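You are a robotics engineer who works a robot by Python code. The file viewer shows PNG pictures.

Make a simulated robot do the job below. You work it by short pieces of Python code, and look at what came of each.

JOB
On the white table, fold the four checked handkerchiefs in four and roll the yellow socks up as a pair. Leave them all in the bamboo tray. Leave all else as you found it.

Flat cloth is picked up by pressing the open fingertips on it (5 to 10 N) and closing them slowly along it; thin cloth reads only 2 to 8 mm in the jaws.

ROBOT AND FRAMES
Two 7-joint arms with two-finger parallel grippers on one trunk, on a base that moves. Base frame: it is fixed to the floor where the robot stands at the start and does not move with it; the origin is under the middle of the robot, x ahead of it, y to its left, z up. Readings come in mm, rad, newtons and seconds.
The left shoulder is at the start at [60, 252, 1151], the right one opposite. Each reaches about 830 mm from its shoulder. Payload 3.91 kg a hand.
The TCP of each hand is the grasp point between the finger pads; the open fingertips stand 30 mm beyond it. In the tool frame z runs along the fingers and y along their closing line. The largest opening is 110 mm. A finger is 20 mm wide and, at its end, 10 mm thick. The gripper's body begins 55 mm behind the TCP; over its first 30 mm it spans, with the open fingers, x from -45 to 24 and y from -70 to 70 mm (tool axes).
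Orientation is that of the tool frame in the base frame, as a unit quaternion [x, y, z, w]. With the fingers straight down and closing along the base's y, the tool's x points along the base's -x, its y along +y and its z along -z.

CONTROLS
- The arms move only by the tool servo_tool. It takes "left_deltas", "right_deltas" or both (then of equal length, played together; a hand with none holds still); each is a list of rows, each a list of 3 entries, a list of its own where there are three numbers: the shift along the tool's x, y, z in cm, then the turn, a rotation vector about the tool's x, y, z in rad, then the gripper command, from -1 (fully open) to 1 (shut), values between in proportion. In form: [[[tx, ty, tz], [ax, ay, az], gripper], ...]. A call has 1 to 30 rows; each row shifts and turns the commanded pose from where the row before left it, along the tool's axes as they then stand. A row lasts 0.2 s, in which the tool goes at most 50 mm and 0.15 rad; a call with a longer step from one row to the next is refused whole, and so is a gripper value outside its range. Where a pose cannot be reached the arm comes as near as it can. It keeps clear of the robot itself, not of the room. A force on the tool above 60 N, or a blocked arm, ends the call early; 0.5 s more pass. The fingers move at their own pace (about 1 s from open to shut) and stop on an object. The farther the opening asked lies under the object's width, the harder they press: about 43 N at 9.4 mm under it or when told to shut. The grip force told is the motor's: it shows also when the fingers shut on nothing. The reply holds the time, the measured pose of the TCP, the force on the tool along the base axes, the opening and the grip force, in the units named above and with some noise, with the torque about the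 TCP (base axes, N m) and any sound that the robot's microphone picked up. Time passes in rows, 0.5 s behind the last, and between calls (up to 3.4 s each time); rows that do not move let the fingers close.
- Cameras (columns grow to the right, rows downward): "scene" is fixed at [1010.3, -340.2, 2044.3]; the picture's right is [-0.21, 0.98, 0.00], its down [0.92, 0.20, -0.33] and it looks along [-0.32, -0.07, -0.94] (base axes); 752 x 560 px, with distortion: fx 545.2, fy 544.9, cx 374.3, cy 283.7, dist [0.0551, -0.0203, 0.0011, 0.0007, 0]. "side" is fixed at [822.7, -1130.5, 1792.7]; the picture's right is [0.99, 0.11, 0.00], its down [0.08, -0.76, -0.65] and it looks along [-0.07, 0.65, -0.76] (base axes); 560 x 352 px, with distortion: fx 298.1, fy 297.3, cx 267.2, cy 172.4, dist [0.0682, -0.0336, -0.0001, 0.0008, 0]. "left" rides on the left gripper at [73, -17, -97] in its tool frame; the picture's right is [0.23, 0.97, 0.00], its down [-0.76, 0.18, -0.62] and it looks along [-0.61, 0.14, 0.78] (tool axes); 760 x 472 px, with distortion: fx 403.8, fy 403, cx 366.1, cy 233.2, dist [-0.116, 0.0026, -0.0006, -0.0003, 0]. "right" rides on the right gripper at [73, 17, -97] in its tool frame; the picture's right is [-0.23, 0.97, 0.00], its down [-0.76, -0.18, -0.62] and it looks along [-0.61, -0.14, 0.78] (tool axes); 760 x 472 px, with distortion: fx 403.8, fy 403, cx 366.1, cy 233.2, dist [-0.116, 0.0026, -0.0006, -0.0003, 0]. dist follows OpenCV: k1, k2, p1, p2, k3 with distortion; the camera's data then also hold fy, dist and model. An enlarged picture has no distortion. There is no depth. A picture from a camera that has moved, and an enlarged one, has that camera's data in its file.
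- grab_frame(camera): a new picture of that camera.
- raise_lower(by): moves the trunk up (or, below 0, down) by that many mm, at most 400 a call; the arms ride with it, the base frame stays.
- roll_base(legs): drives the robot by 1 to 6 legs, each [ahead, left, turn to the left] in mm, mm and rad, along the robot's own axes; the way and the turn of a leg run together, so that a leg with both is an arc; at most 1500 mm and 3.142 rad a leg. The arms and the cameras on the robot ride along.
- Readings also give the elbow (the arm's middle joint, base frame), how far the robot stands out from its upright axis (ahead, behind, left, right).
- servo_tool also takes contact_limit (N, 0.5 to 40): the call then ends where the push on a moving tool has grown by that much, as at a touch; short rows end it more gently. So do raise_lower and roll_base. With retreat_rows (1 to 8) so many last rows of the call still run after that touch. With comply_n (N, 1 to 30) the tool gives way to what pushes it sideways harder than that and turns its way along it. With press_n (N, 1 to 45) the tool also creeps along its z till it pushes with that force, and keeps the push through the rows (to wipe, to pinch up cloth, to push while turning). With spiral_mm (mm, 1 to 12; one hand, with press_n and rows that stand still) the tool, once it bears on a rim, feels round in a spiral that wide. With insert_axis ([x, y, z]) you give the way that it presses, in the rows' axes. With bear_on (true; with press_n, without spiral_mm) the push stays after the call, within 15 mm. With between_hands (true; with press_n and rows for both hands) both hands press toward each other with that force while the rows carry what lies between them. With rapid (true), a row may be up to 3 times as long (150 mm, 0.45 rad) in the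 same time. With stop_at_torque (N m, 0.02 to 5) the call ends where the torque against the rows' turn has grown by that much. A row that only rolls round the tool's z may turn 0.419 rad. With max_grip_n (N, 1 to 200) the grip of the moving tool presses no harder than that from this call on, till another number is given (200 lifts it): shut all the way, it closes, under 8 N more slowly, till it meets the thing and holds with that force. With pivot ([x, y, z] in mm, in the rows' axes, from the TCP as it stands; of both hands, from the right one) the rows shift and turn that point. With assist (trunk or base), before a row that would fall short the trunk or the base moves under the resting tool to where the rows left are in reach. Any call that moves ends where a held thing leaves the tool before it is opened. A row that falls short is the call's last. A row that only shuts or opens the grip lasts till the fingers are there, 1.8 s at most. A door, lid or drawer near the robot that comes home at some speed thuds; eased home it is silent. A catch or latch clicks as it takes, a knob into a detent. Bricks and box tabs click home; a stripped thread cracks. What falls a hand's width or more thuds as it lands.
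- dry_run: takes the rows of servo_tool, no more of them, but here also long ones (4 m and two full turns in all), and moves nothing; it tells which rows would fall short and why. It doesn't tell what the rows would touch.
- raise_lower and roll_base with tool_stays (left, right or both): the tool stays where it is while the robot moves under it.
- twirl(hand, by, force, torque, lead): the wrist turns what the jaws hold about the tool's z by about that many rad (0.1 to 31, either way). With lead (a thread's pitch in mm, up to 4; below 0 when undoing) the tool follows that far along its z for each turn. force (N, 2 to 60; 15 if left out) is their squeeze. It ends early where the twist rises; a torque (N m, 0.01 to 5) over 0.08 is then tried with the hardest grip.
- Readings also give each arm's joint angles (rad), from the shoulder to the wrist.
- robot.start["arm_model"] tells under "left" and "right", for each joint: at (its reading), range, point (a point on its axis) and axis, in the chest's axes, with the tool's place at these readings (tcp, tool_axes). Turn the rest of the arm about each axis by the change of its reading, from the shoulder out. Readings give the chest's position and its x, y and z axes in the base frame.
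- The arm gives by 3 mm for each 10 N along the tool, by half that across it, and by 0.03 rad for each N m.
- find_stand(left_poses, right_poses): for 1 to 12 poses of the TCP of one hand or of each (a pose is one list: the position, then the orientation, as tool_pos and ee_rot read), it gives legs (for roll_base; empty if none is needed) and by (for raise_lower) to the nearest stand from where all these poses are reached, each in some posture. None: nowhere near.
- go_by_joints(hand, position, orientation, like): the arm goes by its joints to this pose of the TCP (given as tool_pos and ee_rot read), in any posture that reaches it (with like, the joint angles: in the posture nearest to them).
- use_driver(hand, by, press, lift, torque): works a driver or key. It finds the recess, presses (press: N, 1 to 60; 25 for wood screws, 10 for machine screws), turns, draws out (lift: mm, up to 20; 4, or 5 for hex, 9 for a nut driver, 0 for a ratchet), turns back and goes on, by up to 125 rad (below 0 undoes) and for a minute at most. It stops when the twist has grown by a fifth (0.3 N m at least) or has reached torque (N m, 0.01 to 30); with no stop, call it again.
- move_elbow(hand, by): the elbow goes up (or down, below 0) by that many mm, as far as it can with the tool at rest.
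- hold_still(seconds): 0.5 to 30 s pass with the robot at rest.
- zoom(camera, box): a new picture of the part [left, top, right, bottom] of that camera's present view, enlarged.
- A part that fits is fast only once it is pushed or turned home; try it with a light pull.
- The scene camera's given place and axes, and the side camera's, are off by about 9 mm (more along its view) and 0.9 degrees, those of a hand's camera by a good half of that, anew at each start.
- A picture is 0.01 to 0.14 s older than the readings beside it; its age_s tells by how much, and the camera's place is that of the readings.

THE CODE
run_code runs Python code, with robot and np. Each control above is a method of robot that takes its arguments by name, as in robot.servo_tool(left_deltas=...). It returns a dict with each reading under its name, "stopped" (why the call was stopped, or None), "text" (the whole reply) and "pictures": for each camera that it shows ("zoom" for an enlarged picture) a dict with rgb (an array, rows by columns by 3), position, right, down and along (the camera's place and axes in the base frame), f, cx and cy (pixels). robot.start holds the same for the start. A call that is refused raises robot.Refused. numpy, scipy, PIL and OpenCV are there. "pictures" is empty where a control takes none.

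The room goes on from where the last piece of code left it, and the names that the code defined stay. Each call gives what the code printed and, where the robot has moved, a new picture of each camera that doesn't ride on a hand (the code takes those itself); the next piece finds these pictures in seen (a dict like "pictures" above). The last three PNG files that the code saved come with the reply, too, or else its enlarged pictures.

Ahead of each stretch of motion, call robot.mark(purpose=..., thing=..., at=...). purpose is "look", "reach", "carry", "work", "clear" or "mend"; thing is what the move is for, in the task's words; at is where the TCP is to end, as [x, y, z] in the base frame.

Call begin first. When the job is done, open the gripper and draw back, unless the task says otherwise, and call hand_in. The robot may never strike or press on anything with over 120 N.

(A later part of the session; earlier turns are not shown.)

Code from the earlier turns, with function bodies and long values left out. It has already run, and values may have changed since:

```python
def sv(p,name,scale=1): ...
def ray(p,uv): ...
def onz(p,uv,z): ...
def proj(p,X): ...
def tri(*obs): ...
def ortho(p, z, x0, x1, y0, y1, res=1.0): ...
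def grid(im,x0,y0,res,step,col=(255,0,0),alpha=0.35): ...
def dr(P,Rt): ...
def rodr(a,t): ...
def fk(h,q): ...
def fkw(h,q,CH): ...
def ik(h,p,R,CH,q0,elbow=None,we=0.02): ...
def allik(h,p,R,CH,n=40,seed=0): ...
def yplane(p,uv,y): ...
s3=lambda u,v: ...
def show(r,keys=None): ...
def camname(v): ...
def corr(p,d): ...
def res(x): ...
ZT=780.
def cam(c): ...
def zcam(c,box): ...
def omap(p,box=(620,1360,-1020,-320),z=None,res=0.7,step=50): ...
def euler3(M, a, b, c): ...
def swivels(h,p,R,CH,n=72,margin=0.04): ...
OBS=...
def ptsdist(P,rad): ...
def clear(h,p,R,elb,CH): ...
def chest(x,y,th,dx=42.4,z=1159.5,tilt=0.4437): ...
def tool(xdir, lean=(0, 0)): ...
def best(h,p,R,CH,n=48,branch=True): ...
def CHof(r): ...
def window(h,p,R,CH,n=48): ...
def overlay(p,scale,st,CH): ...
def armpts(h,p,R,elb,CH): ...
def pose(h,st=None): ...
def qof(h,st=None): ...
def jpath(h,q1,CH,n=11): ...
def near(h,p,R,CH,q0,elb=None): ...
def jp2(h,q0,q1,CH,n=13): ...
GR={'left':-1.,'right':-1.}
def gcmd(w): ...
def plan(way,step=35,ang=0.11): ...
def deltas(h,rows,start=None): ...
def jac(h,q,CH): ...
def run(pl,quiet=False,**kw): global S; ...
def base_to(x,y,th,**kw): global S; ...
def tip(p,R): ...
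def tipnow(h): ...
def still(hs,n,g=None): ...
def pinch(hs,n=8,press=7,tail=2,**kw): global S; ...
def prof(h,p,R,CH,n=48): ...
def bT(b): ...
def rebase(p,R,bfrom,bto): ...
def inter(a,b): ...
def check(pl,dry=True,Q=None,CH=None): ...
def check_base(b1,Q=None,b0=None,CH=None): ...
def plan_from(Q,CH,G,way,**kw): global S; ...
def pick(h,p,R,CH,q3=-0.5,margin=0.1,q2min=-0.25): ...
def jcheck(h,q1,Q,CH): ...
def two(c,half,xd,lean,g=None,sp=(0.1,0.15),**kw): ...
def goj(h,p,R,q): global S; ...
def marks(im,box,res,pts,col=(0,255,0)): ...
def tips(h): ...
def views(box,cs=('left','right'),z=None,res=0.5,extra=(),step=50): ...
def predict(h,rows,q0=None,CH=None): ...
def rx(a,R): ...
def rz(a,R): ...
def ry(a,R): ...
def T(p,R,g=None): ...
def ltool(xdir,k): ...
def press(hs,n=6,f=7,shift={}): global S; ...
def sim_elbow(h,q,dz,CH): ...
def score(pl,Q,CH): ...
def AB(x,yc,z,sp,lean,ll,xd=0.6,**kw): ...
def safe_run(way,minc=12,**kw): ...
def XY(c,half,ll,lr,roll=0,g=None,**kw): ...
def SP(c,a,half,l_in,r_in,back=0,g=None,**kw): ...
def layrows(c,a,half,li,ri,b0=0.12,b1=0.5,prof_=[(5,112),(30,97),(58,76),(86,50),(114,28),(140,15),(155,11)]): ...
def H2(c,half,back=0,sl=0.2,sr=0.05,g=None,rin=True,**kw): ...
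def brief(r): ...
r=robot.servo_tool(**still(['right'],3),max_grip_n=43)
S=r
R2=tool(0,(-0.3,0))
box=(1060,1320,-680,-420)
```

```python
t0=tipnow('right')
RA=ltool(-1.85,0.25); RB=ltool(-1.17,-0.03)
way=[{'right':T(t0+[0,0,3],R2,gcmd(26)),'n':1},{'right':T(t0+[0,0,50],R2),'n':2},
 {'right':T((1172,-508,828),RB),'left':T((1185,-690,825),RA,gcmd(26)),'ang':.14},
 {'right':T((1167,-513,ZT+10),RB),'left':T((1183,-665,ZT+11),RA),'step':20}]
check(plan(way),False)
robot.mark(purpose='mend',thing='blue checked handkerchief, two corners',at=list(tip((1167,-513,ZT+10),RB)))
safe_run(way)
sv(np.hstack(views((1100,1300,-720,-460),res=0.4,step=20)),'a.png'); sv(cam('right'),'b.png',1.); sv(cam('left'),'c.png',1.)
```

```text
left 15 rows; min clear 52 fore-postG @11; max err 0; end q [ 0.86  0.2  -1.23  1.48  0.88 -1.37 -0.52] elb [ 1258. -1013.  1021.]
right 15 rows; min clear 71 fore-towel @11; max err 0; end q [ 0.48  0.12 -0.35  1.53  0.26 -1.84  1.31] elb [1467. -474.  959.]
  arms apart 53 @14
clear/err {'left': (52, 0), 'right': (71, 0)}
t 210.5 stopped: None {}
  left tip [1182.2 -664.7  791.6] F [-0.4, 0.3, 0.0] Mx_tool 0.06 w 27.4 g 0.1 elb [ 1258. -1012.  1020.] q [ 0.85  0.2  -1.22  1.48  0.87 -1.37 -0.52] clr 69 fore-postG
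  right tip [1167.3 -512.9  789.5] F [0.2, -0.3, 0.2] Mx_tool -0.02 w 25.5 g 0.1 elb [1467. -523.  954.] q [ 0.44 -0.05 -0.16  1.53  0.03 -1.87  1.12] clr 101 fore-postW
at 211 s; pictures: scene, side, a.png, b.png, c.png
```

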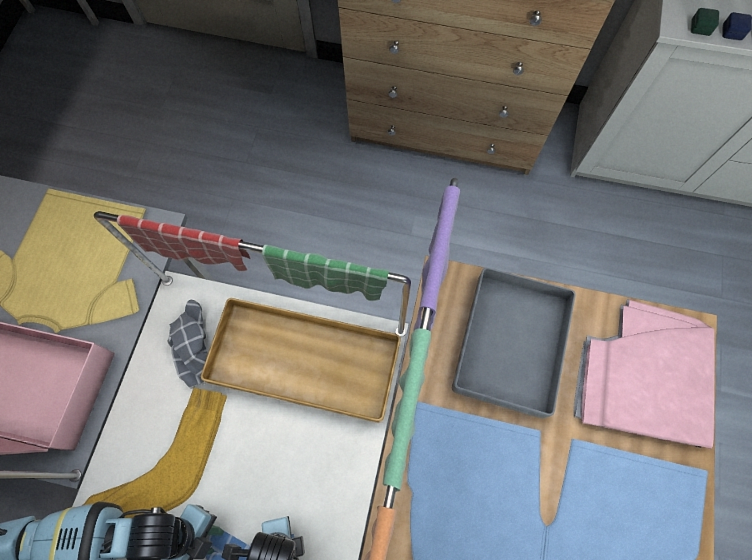

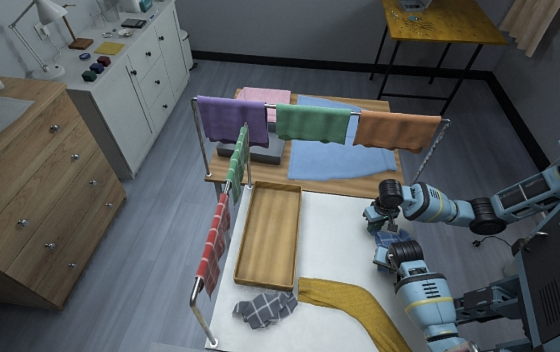

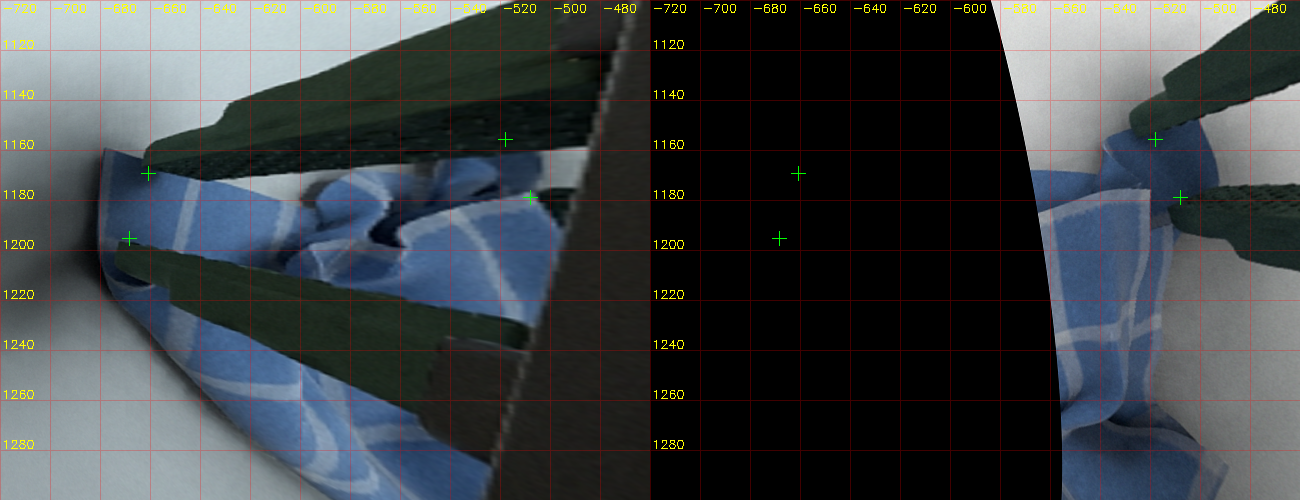

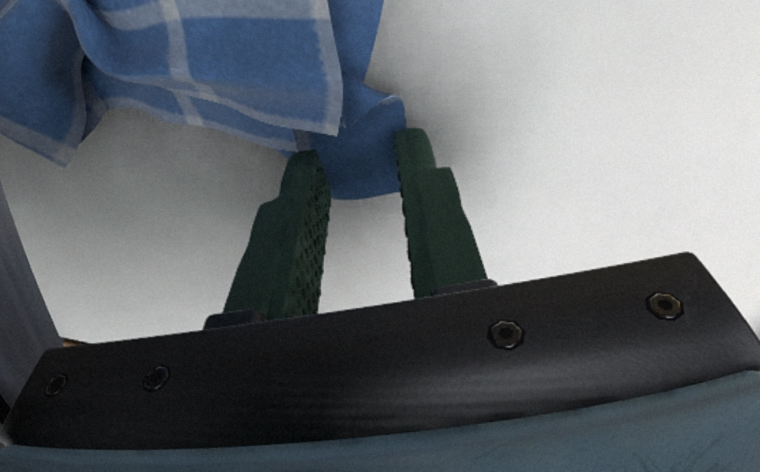

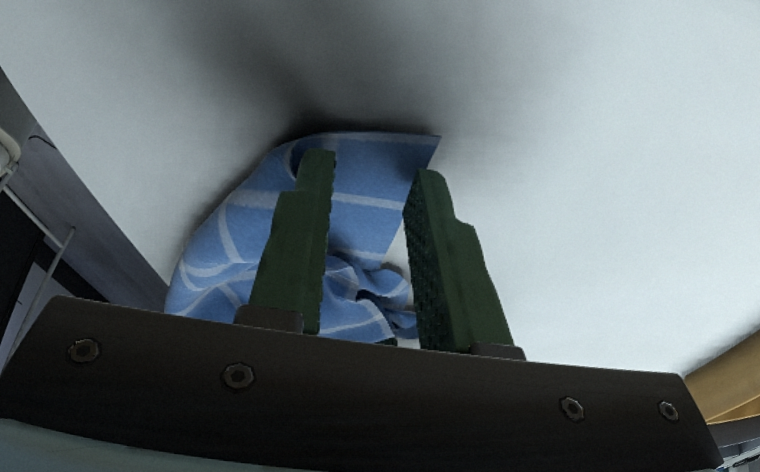

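```python
def pinch2(hs,n=2,w1=13,f=7):
    global S
    D={h+'_deltas':[[[0,0,0],[0,0,0],float(g)] for g in np.linspace(GR[h],gcmd(w1),n+1)[1:]] for h in hs}
    r=robot.servo_tool(**D,press_n=f); S=r; print('slow:',r['time_s'],[(r[h+'_grip_width'],r[h+'_grip_force']) for h in hs])
    for h in hs: GR[h]=1.
    r=robot.servo_tool(**still(hs,2)); S=r; brief(r); return r
press(['left','right'],shift={'left':(2,0,0),'right':(-1,3,0)})
pinch2(['left','right'])
sv(cam('right'),'b.png',1.); sv(cam('left'),'c.png',1.)
```

```text
t 212.2 stopped: None {}
  left tip [1186.  -661.4  781.3] F [-1.1, -0.5, 7.8] Mx_tool 0.09 w 26.3 g 0.0 elb [ 1262. -1009.  1017.] q [ 0.84  0.19 -1.23  1.45  0.86 -1.35 -0.53] clr 74 fore-postG
  right tip [1166.4 -510.7  781.8] F [0.6, 0.2, 8.3] Mx_tool 0.11 w 25.5 g 0.5 elb [1467. -522.  954.] q [ 0.44 -0.04 -0.16  1.5   0.03 -1.84  1.12] clr 99 fore-postW
slow: 214.8 [(13.3, 0.7), (12.9, 0.0)]
t 220.2 stopped: None {}
  left tip [1185.7 -661.   781.3] F [-0.1, -0.8, 6.1] Mx_tool 0.08 w 1.5 g 42.0 elb [ 1262. -1009.  1016.] q [ 0.84  0.19 -1.23  1.45  0.86 -1.34 -0.53] clr 73 fore-postG
  right tip [1165.6 -510.8  782. ] F [0.9, 0.0, 6.5] Mx_tool 0.03 w 0.7 g 2.8 elb [1467. -522.  954.] q [ 0.44 -0.04 -0.15  1.5   0.03 -1.84  1.12] clr 99 fore-postW
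at 220 s; pictures: scene, side, b.png, c.png
```

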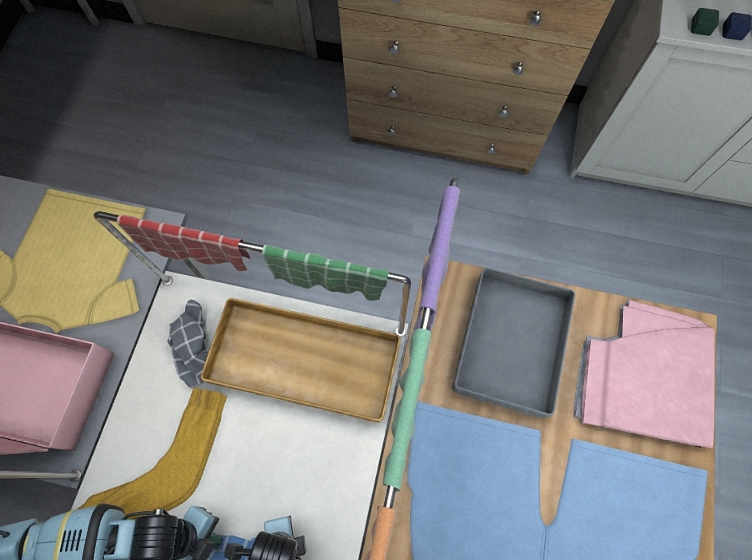

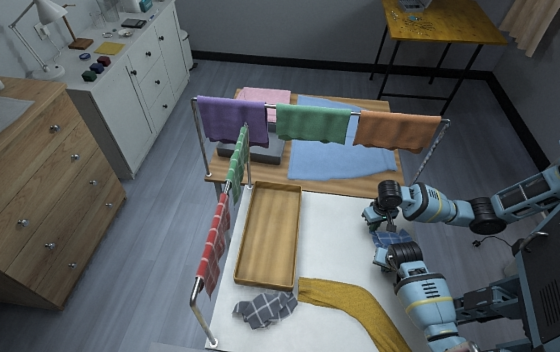

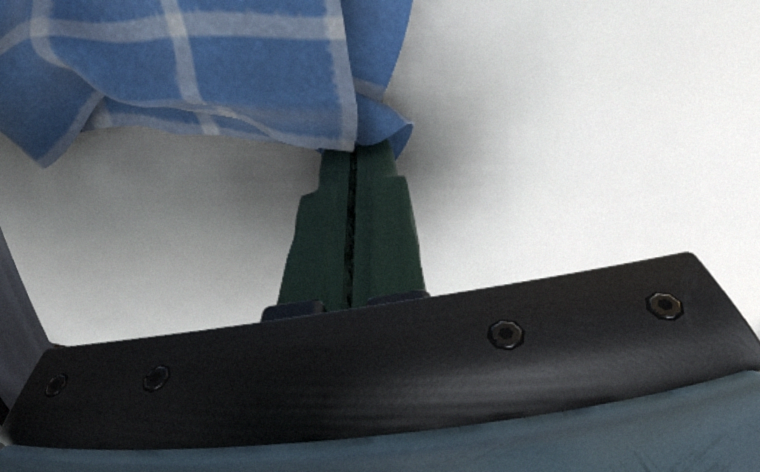

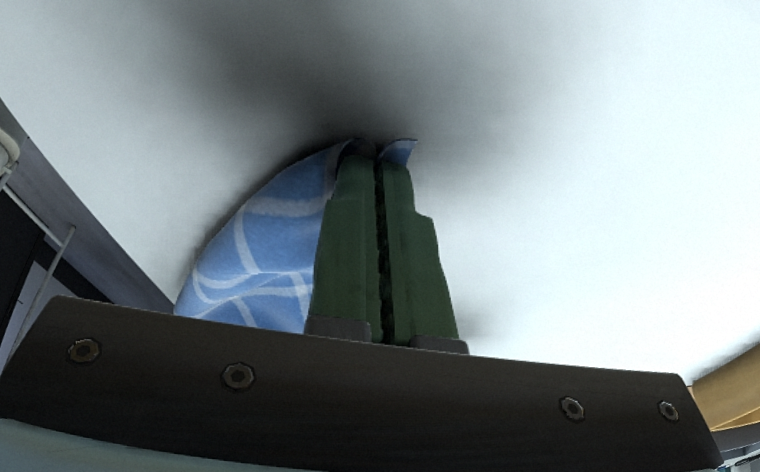

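```python
tl,tr=tipnow('left'),tipnow('right')
safe_run([{'left':T(tl+[-5,-3,50],RA),'right':T(tr+[-5,3,50],RB),'step':17}])
sv(cam('right'),'b.png',1.); sv(cam('left'),'c.png',1.); sv(zcam('side',[345,195,425,280]),'a.png',1.6)
```

```text
clear/err {'left': (61, 0), 'right': (64, 0)}
t 222.0 stopped: None {}
  left tip [1180.  -664.6  827.9] F [-0.2, 0.2, -0.3] Mx_tool 0.03 w 1.5 g 42.9 elb [ 1248. -1013.  1030.] q [ 0.89  0.21 -1.2   1.55  0.9  -1.46 -0.48] clr 61 fore-postG
  right tip [1160.8 -507.5  828.7] F [0.1, -0.3, -0.2] Mx_tool 0.00 w 0.0 g 0.1 elb [1453. -520.  960.] q [ 0.48 -0.05 -0.15  1.59  0.04 -1.98  1.11] clr 92 fore-towel
at 222 s; pictures: scene, side, b.png, c.png, a.png
```

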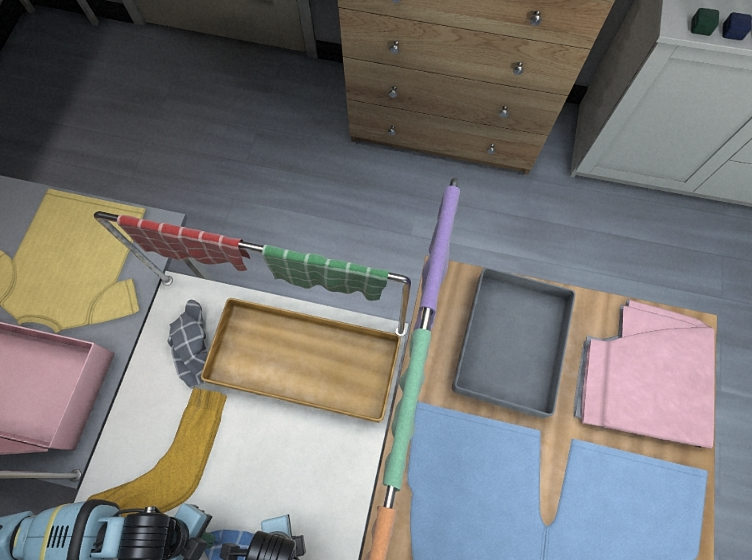

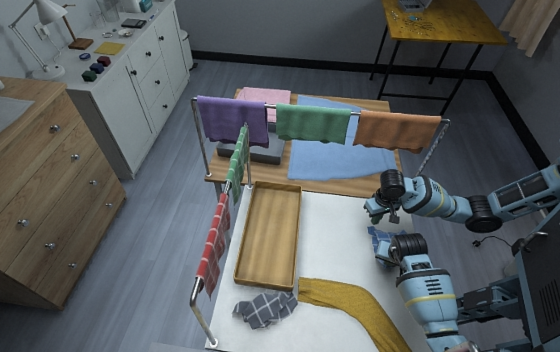

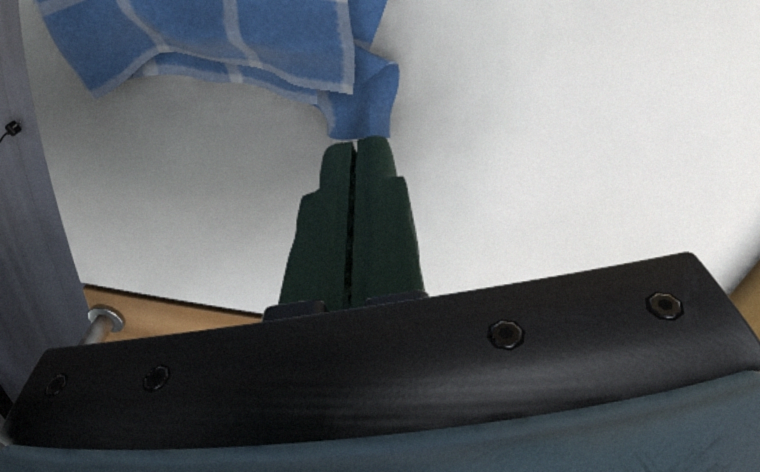

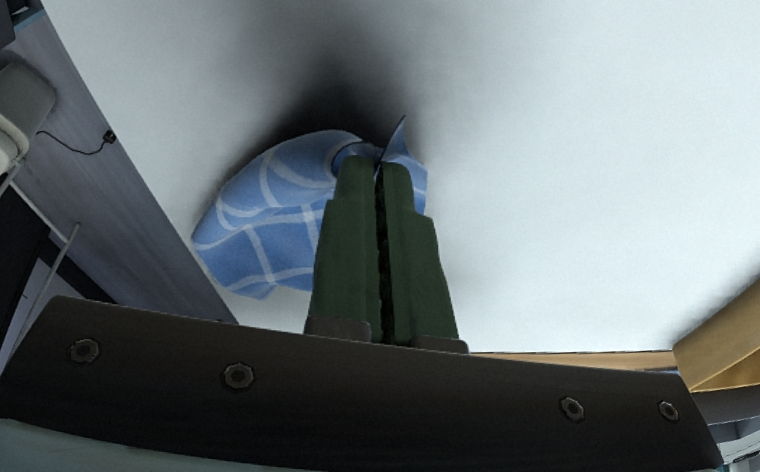

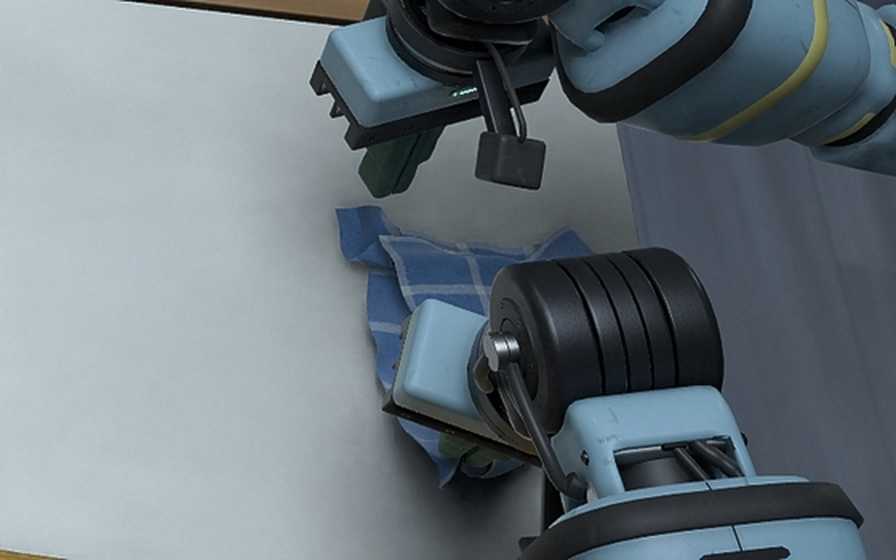

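```python
box=(1100,1300,-620,-440)
sv(np.hstack([marks(omap(cam('right'),box,res=0.3,step=20),box,0.3,tips('right')),omap(zcam('side',[350,205,410,260]),box,res=0.3,step=20)]),'a.png'); sv(zcam('right',[250,10,470,170]),'b.png',1.3)
```

```text
at 222 s; pictures: a.png, b.png
```

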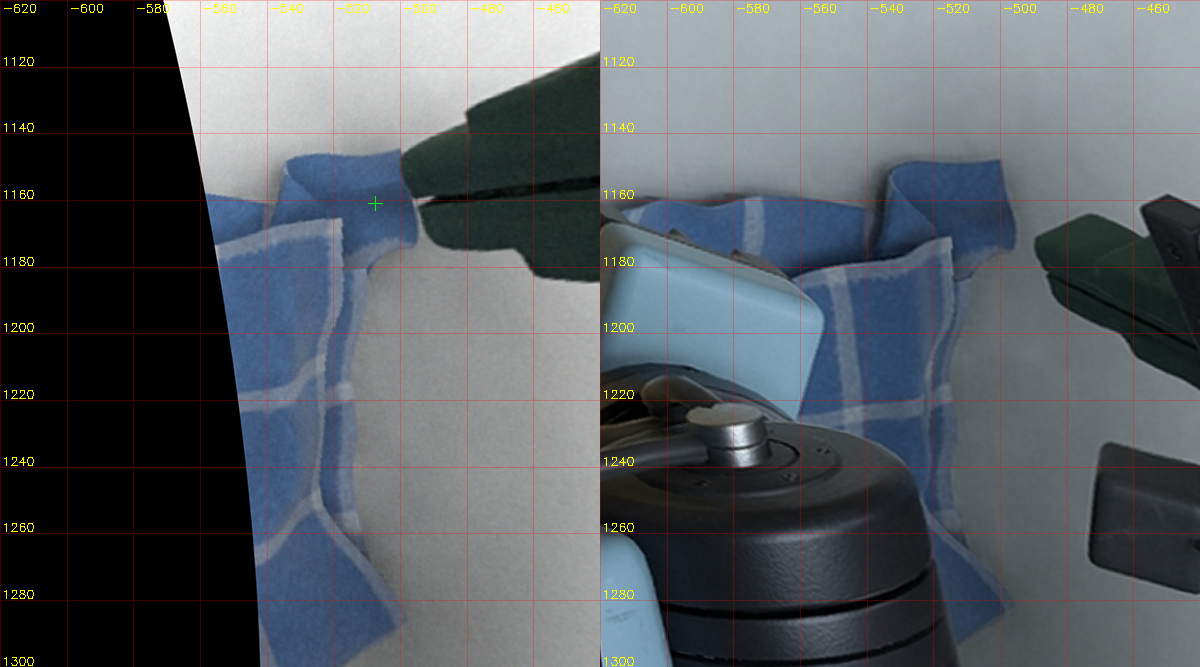

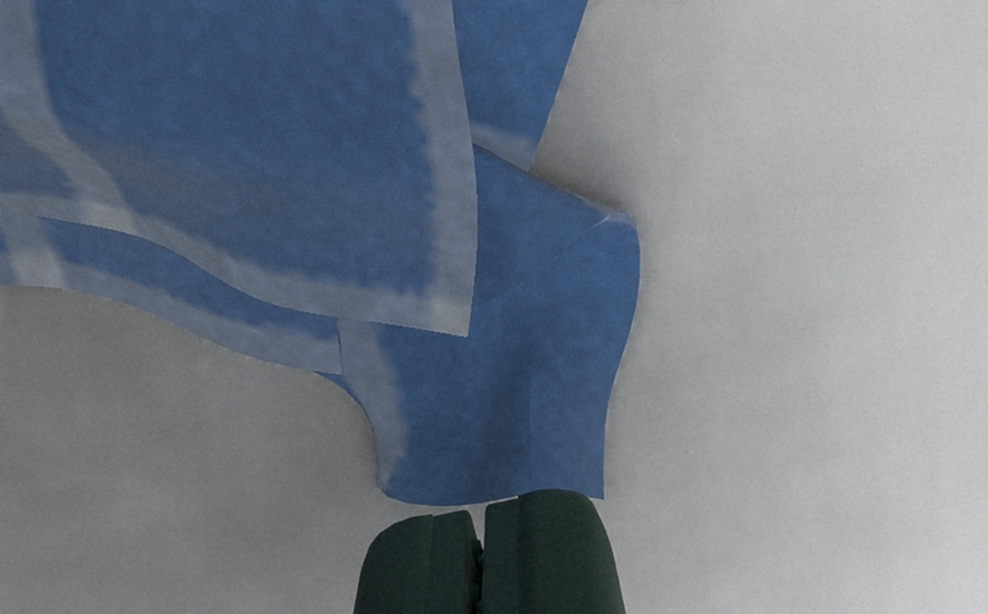

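```python
RB=ltool(-1.45,-0.03)
safe_run([{'right':T((1157,-509,ZT+9),RB),'step':20}],quiet=True)
press(['right'],n=5,f=3)
t0=tipnow('right')
pl=plan([{'right':T(t0+[-38,24,0],RB),'step':8}]); r=run(pl,press_n=3)
t0=tipnow('right')
safe_run([{'right':T(t0+[0,0,14],RB)},{'right':T(t0+[10,-4,26],RB,gcmd(34)),'n':2}])
box=(1070,1270,-620,-440)
sv(np.hstack([marks(omap(cam('right'),box,res=0.3,step=20),box,0.3,tips('right')),omap(zcam('side',[345,200,410,260]),box,res=0.3,step=20)]),'a.png'); sv(cam('right'),'b.png',1.3)
```

```text
clear/err {'right': (94, 0)}
t 224.7 stopped: None {}
  left tip [1180.3 -664.4  827.7] F [-0.2, 0.2, -0.1] Mx_tool 0.03 w 1.5 g 42.8 elb [ 1248. -1013.  1030.] q [ 0.89  0.21 -1.2   1.55  0.9  -1.46 -0.48] clr 61 fore-postG
  right tip [1157.4 -509.3  782.7] F [0.2, -0.3, 0.2] Mx_tool -0.03 w 0.0 g 0.1 elb [1459. -540.  957.] q [ 0.45 -0.11 -0.08  1.48 -0.05 -1.83  1.33] clr 107 fore-postW
t 226.4 stopped: None {}
  left tip [1180.8 -664.7  827.4] F [-0.3, 0.4, -0.2] Mx_tool 0.04 w 1.5 g 43.0 elb [ 1249. -1013.  1030.] q [ 0.89  0.21 -1.2   1.55  0.9  -1.46 -0.48] clr 62 fore-postG
  right tip [1119.6 -485.8  781.5] F [1.0, -0.8, 2.8] Mx_tool -0.00 w 0.0 g 0.5 elb [1424. -524.  976.] q [ 0.58 -0.09 -0.04  1.28 -0.03 -1.75  1.31] clr 88 fore-towel
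clear/err {'right': (85, 0)}
t 227.6 stopped: None {}
  left tip [1180.5 -664.7  827.6] F [-0.1, 0.3, -0.1] Mx_tool 0.01 w 1.5 g 42.8 elb [ 1248. -1013.  1030.] q [ 0.89  0.21 -1.2   1.55  0.9  -1.46 -0.48] clr 61 fore-postG
  right tip [1129.7 -489.9  805.8] F [0.1, -0.4, -0.1] Mx_tool -0.01 w 34.4 g 0.1 elb [1431. -527.  972.] q [ 0.56 -0.09 -0.05  1.41 -0.04 -1.85  1.3 ] clr 87 fore-towel
at 228 s; pictures: scene, side, a.png, b.png
```

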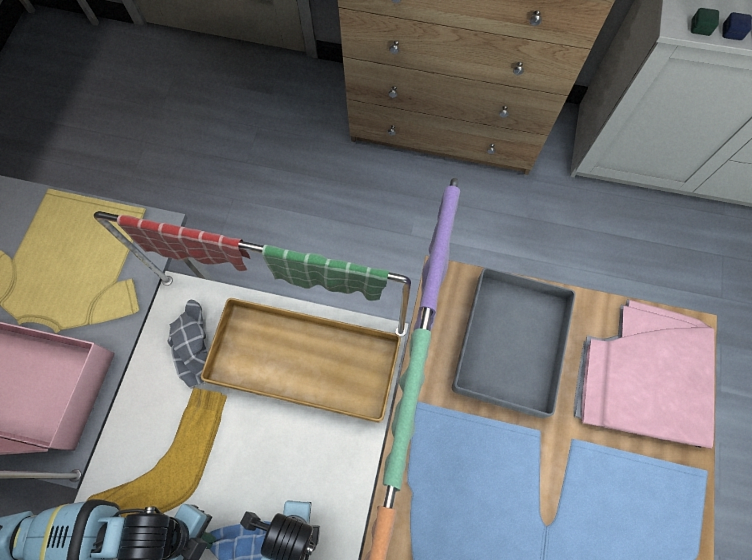

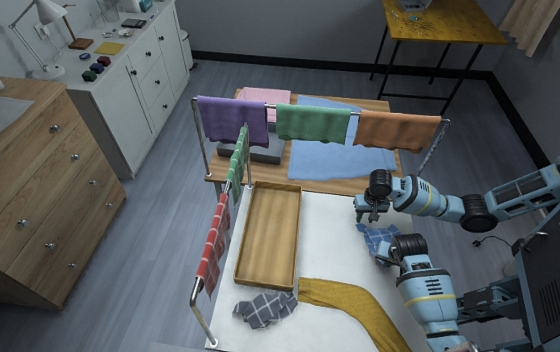

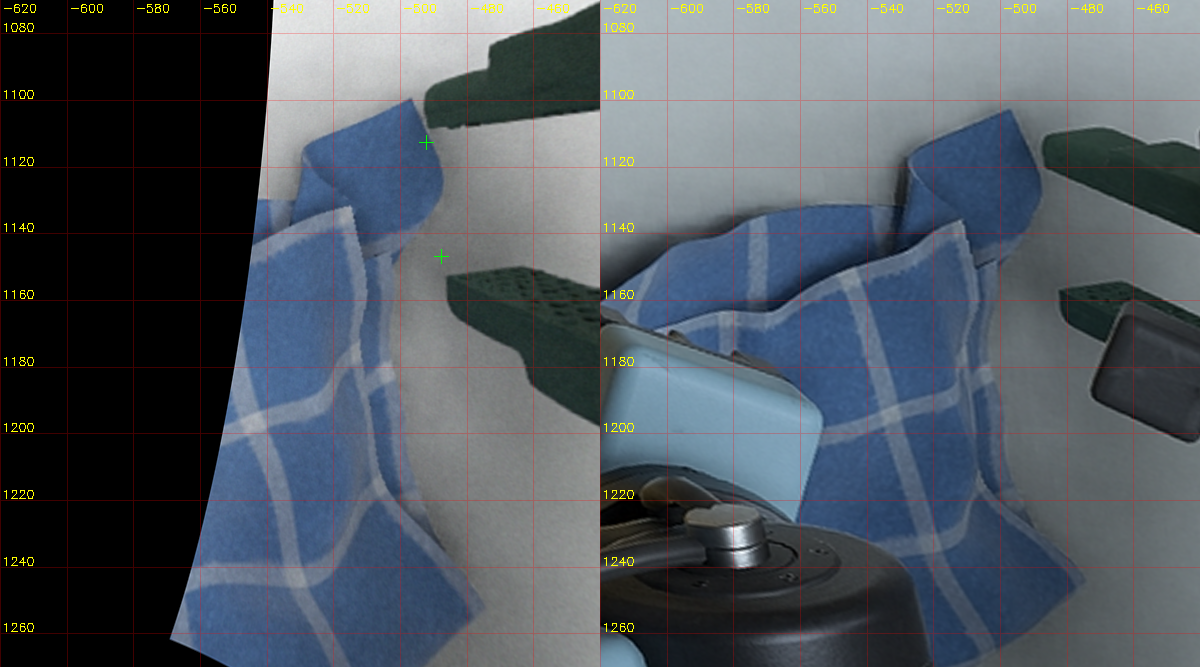

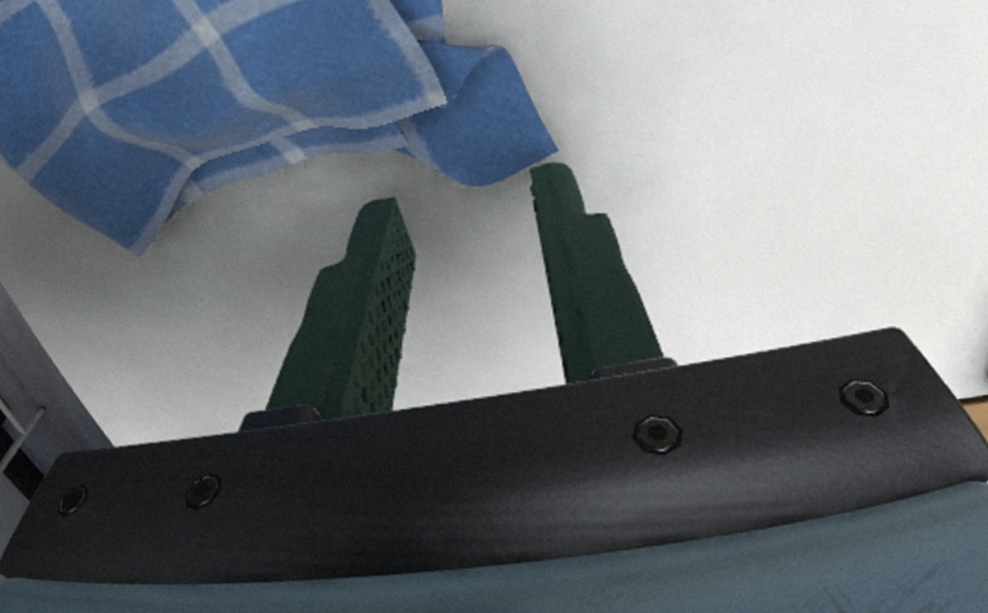

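```python
RB=ltool(0.35,0.1)
safe_run([{'right':T((1120,-512,808),RB,gcmd(34)),'ang':.14},{'right':T((1119,-514,ZT+11),RB),'step':20}])
sv(cam('right'),'a.png',1.)
press(['right'],n=6,f=7)
def pinch3(hs,n=2,w1=15,f=7,lift=1.0):
    global S
    D={h+'_deltas':[[[0,0,0],[0,0,0],float(g)] for g in np.linspace(GR[h],gcmd(w1),n+1)[1:]] for h in hs}
    r=robot.servo_tool(**D,press_n=f); S=r; print('slow:',r['time_s'],[(r[h+'_grip_width'],r[h+'_grip_force']) for h in hs])
    for h in hs: GR[h]=1.
    r=robot.servo_tool(**{h+'_deltas':[[[0,0,-lift/10/5],[0,0,0],1.] for i in range(5)] for h in hs}); S=r; brief(r); return r
pinch3(['right'])
sv(cam('right'),'b.png',1.)
```

```text
clear/err {'right': (56, 0)}
t 230.9 stopped: None {}
  left tip [1180.5 -664.6  827.6] F [-0.4, 0.2, -0.2] Mx_tool 0.05 w 1.5 g 42.6 elb [ 1248. -1013.  1030.] q [ 0.89  0.21 -1.2   1.55  0.9  -1.46 -0.48] clr 61 fore-postG
  right tip [1118.9 -513.9  791.3] F [0.1, -0.4, 0.1] Mx_tool 0.07 w 34.4 g 0.1 elb [1440. -447.  980.] q [ 0.6   0.19 -0.49  1.42  0.39 -1.67 -0.11] clr 60 fore-postW
t 232.3 stopped: None {}
  left tip [1181.2 -664.8  827. ] F [-0.3, 0.1, -0.3] Mx_tool 0.03 w 1.5 g 42.9 elb [ 1249. -1013.  1030.] q [ 0.89  0.21 -1.2   1.55  0.9  -1.46 -0.48] clr 62 fore-postG
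  right tip [1117.8 -514.4  782.2] F [1.1, 0.8, 7.4] Mx_tool -0.06 w 34.4 g 0.0 elb [1439. -449.  979.] q [ 0.6   0.18 -0.49  1.38  0.39 -1.64 -0.12] clr 61 fore-postW
slow: 233.3 [(14.8, 1.1)]
t 234.9 stopped: None {}
  left tip [1180.7 -664.6  827.3] F [-0.5, 0.8, -0.5] Mx_tool 0.04 w 1.5 g 42.7 elb [ 1249. -1013.  1030.] q [ 0.89  0.21 -1.2   1.55  0.9  -1.46 -0.48] clr 62 fore-postG
  right tip [1117.2 -515.1  782.4] F [0.0, -1.8, 4.2] Mx_tool 0.01 w 1.9 g 37.1 elb [1439. -449.  979.] q [ 0.6   0.18 -0.49  1.38  0.39 -1.64 -0.12] clr 61 fore-postW
at 235 s; pictures: scene, side, a.png, b.png
```

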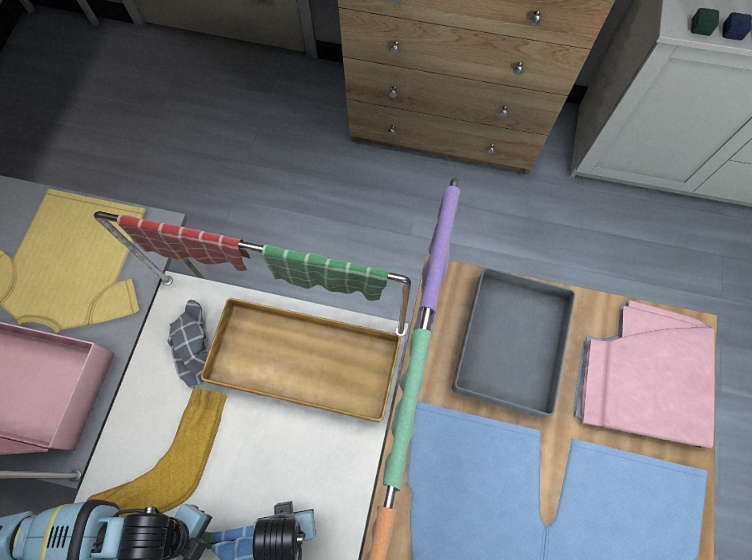

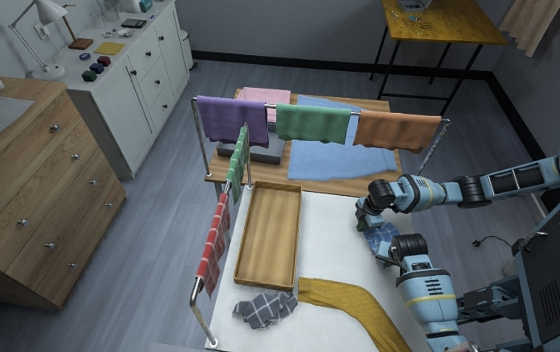

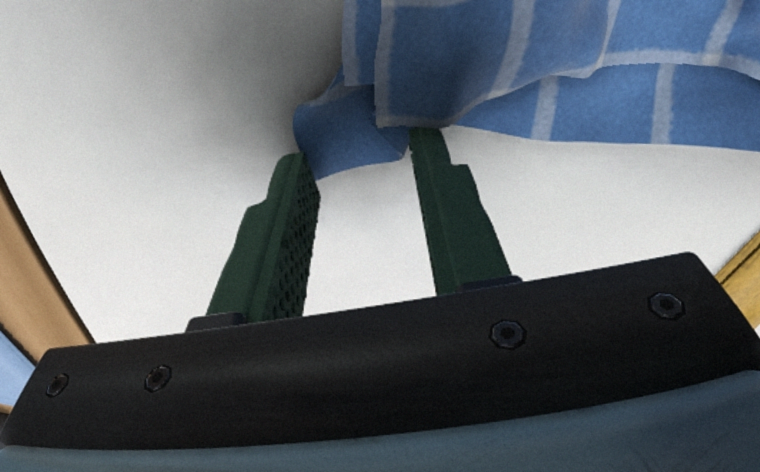

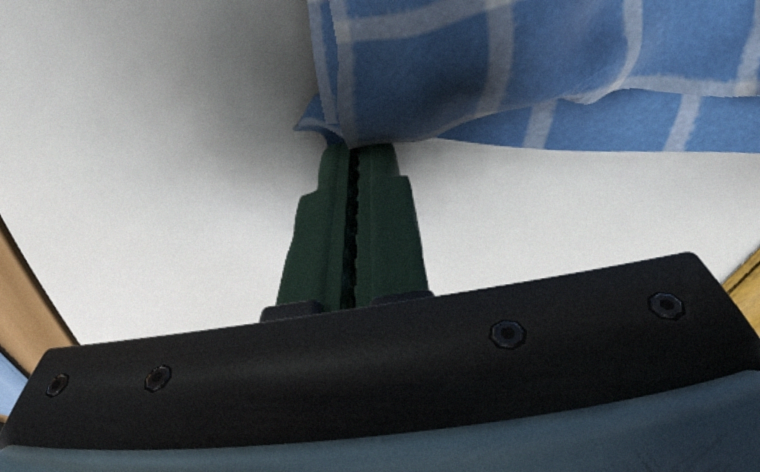

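```python
import inspect
a=cam('left'); b=cam('right'); 
sv(np.hstack([a['rgb'],b['rgb']]),'hands.png')
sv(np.hstack([cam('scene')['rgb'][:, :], np.pad(cam('side')['rgb'],((0,208),(0,0),(0,0)))]),'fixed.png')
print(OBS)
```

```text
[('postW', (1312, -336, 780), (1312, -336, 1178), 8), ('railW', (1312, -336, 1178), (476, -310, 1178), 12), ('towel', (1280, -335, 1060), (490, -310, 1040), 20), ('towel', (1280, -335, 1120), (490, -310, 1110), 15), ('postG', (1119, -1001, 780), (1119, -1001, 1280), 8), ('railG', (1119, -1001, 1280), (1100, -1600, 1280), 10), ('rail', (651, -949, 1135), (669, -361, 1135), 9), ('postR', (651, -951, 780), (651, -949, 1135), 8), ('postL', (668, -361, 780), (669, -361, 1135), 8), ('pink', (830, -1040, 860), (1050, -1040, 860), 25)]
at 235 s; pictures: hands.png, fixed.png
```

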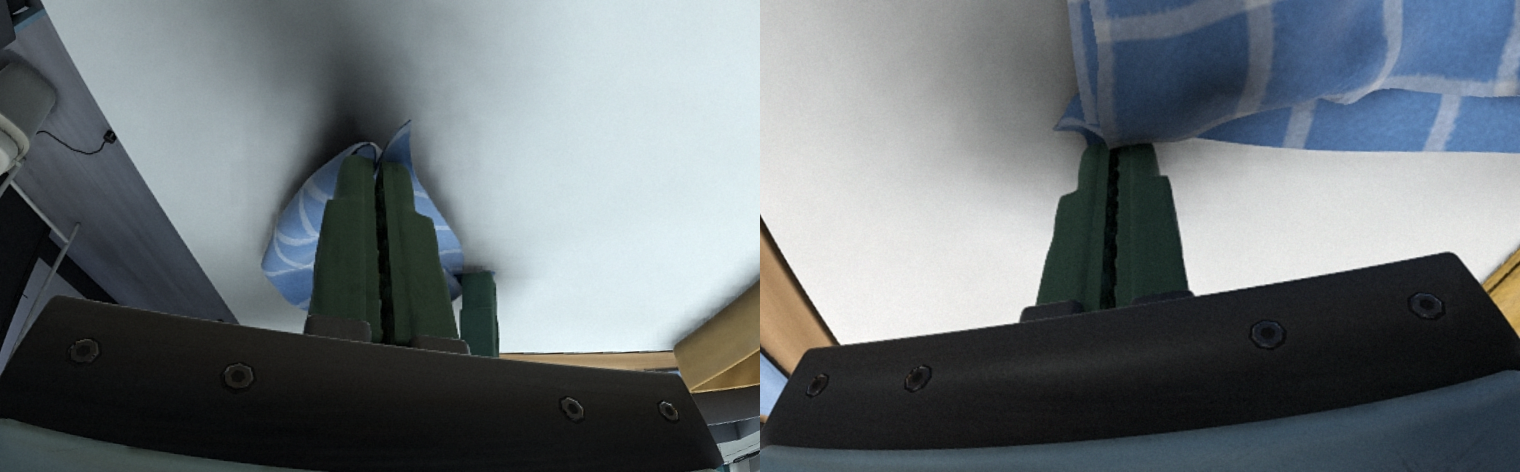

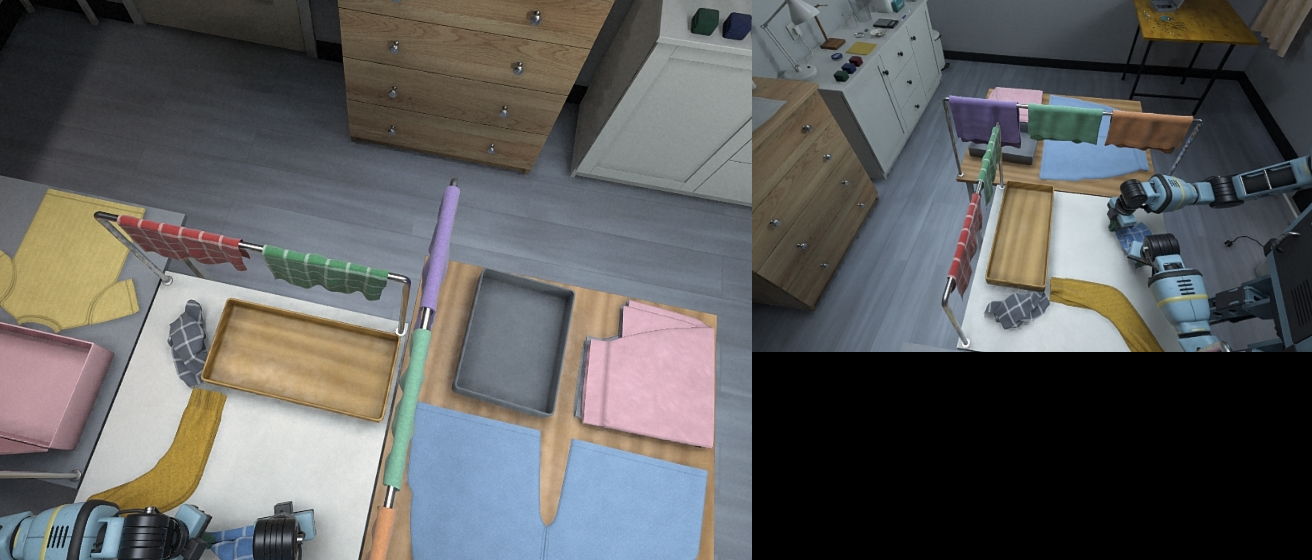

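```python
RL0=pose('left')[1]; RR0=pose('right')[1]
w1=dict(left=T((1172,-664,ZT+70),ltool(-1.8,0.25)),right=T((1125,-510,ZT+50),ltool(0.4,0.2)),step=20)
w2=AB(1150,-578,150,166,0.4,(0.25,0.3),xd=0.5,step=25)
w3=AB(1150,-578,262,168,0.65,(0.5,0.5),xd=0.6,step=25)
pl=plan([w1,w2,w3]); check(pl)
pl=plan([w1,w2]); check(pl)
```

```text
left 13 rows; min clear 44 elbow-postG @12; max err 0; end q [ 1.    0.33 -1.12  2.19  0.45 -1.58  0.01] elb [ 1222. -1047.  1063.]
right 13 rows; min clear 47 fore-postW @2; max err 0; end q [ 0.59  0.43 -0.46  2.32  0.3  -1.86 -0.14] elb [1468. -374.  997.]
  arms apart 55 @0
dry: every row is in reach
left 8 rows; min clear 47 elbow-postG @7; max err 0; end q [ 0.96  0.25 -1.15  1.86  0.66 -1.59 -0.1 ] elb [ 1232. -1023.  1049.]
right 8 rows; min clear 47 fore-postW @2; max err 0; end q [ 0.52  0.37 -0.5   2.05  0.31 -1.84 -0.1 ] elb [1479. -397.  980.]
  arms apart 55 @0
dry: every row is in reach
at 235 s; pictures: scene, side
```

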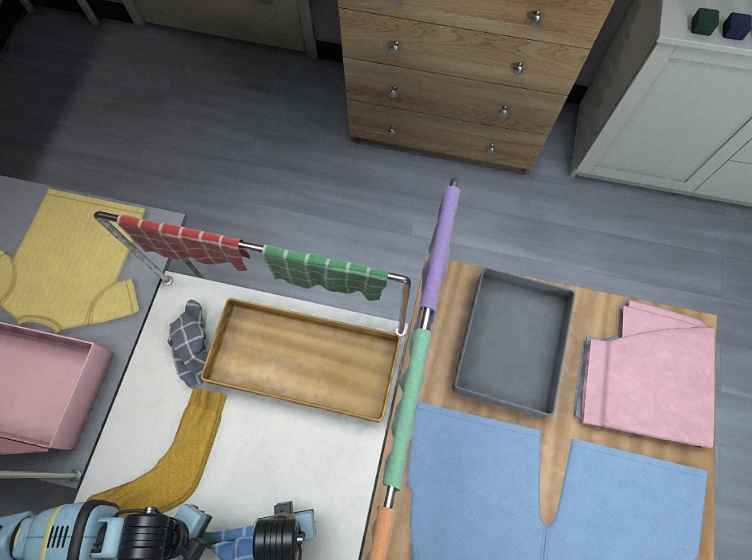

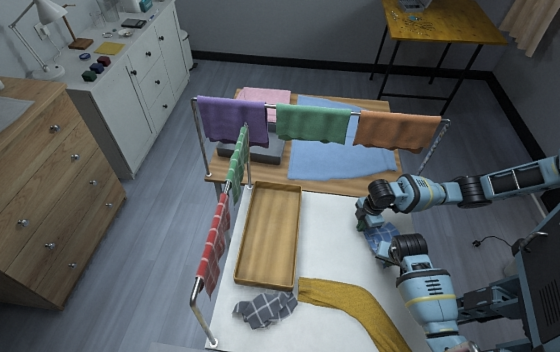

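```python
robot.mark(purpose='mend',thing='blue checked handkerchief',at=[float(v) for v in w3['right'][0]])
r=run(plan([w1,w2,w3]))
a=cam('left'); b=cam('right'); z=zcam('side',(320,160,440,280))
sv(np.hstack([a['rgb'],b['rgb']]),'hands.png'); sv(z,'z.png')
```

```text
t 238.0 stopped: None {}
  left tip [1149.9 -662.4 1041.9] F [0.0, 2.1, -0.3] Mx_tool 0.06 w 1.5 g 42.8 elb [ 1224. -1047.  1059.] q [ 0.98  0.33 -1.1   2.19  0.44 -1.58  0.  ] clr 47 elbow-postG
  right tip [1151.4 -494.8 1039.7] F [-0.2, -2.5, -0.1] Mx_tool 0.05 w 1.9 g 37.1 elb [1470. -373.  996.] q [ 0.58  0.43 -0.47  2.33  0.29 -1.85 -0.12] clr 53 fore-postW
at 239 s; pictures: scene, side, hands.png, z.png
```

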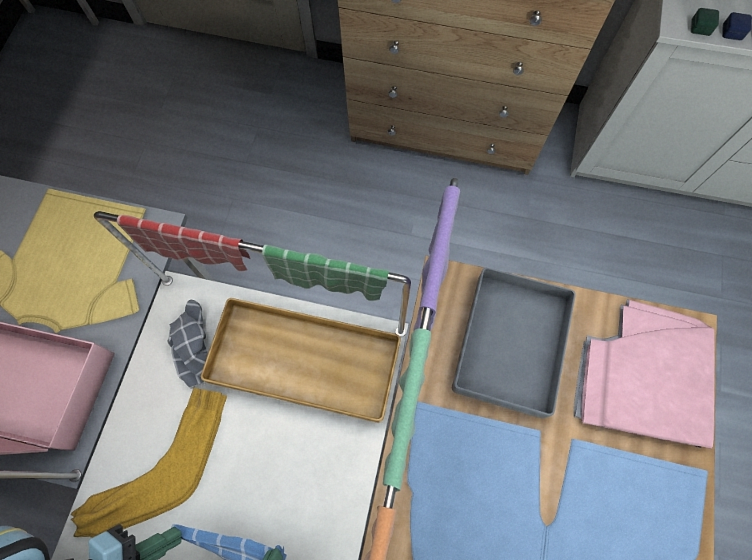

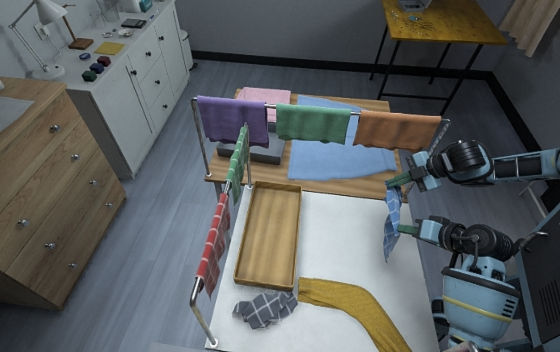

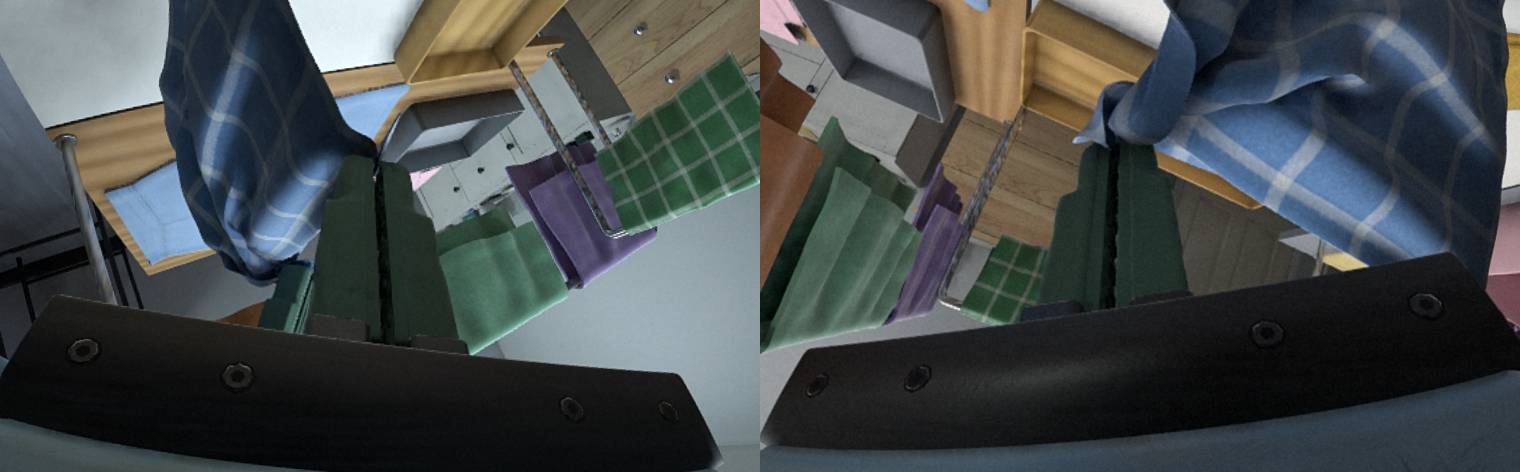

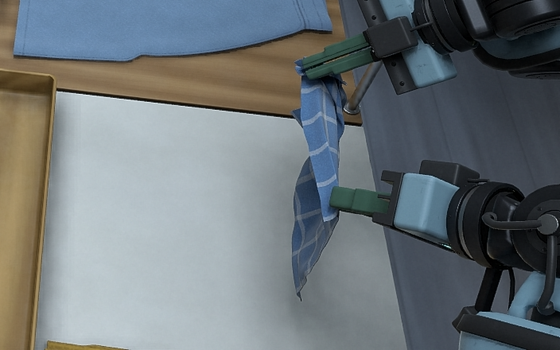

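```python
z1=zcam('side',(360,170,440,270)); z2=zcam('scene',(150,490,310,560))
sv(z1,'z1.png',1.5); sv(z2,'z2.png',1.5)
b=cam('right'); im=np.clip((b['rgb']/255.)**0.6*255,0,255).astype(np.uint8); sv(im[::-1,::-1],'r.png',1.6)
```

```text
at 241 s; pictures: z1.png, z2.png, r.png
```

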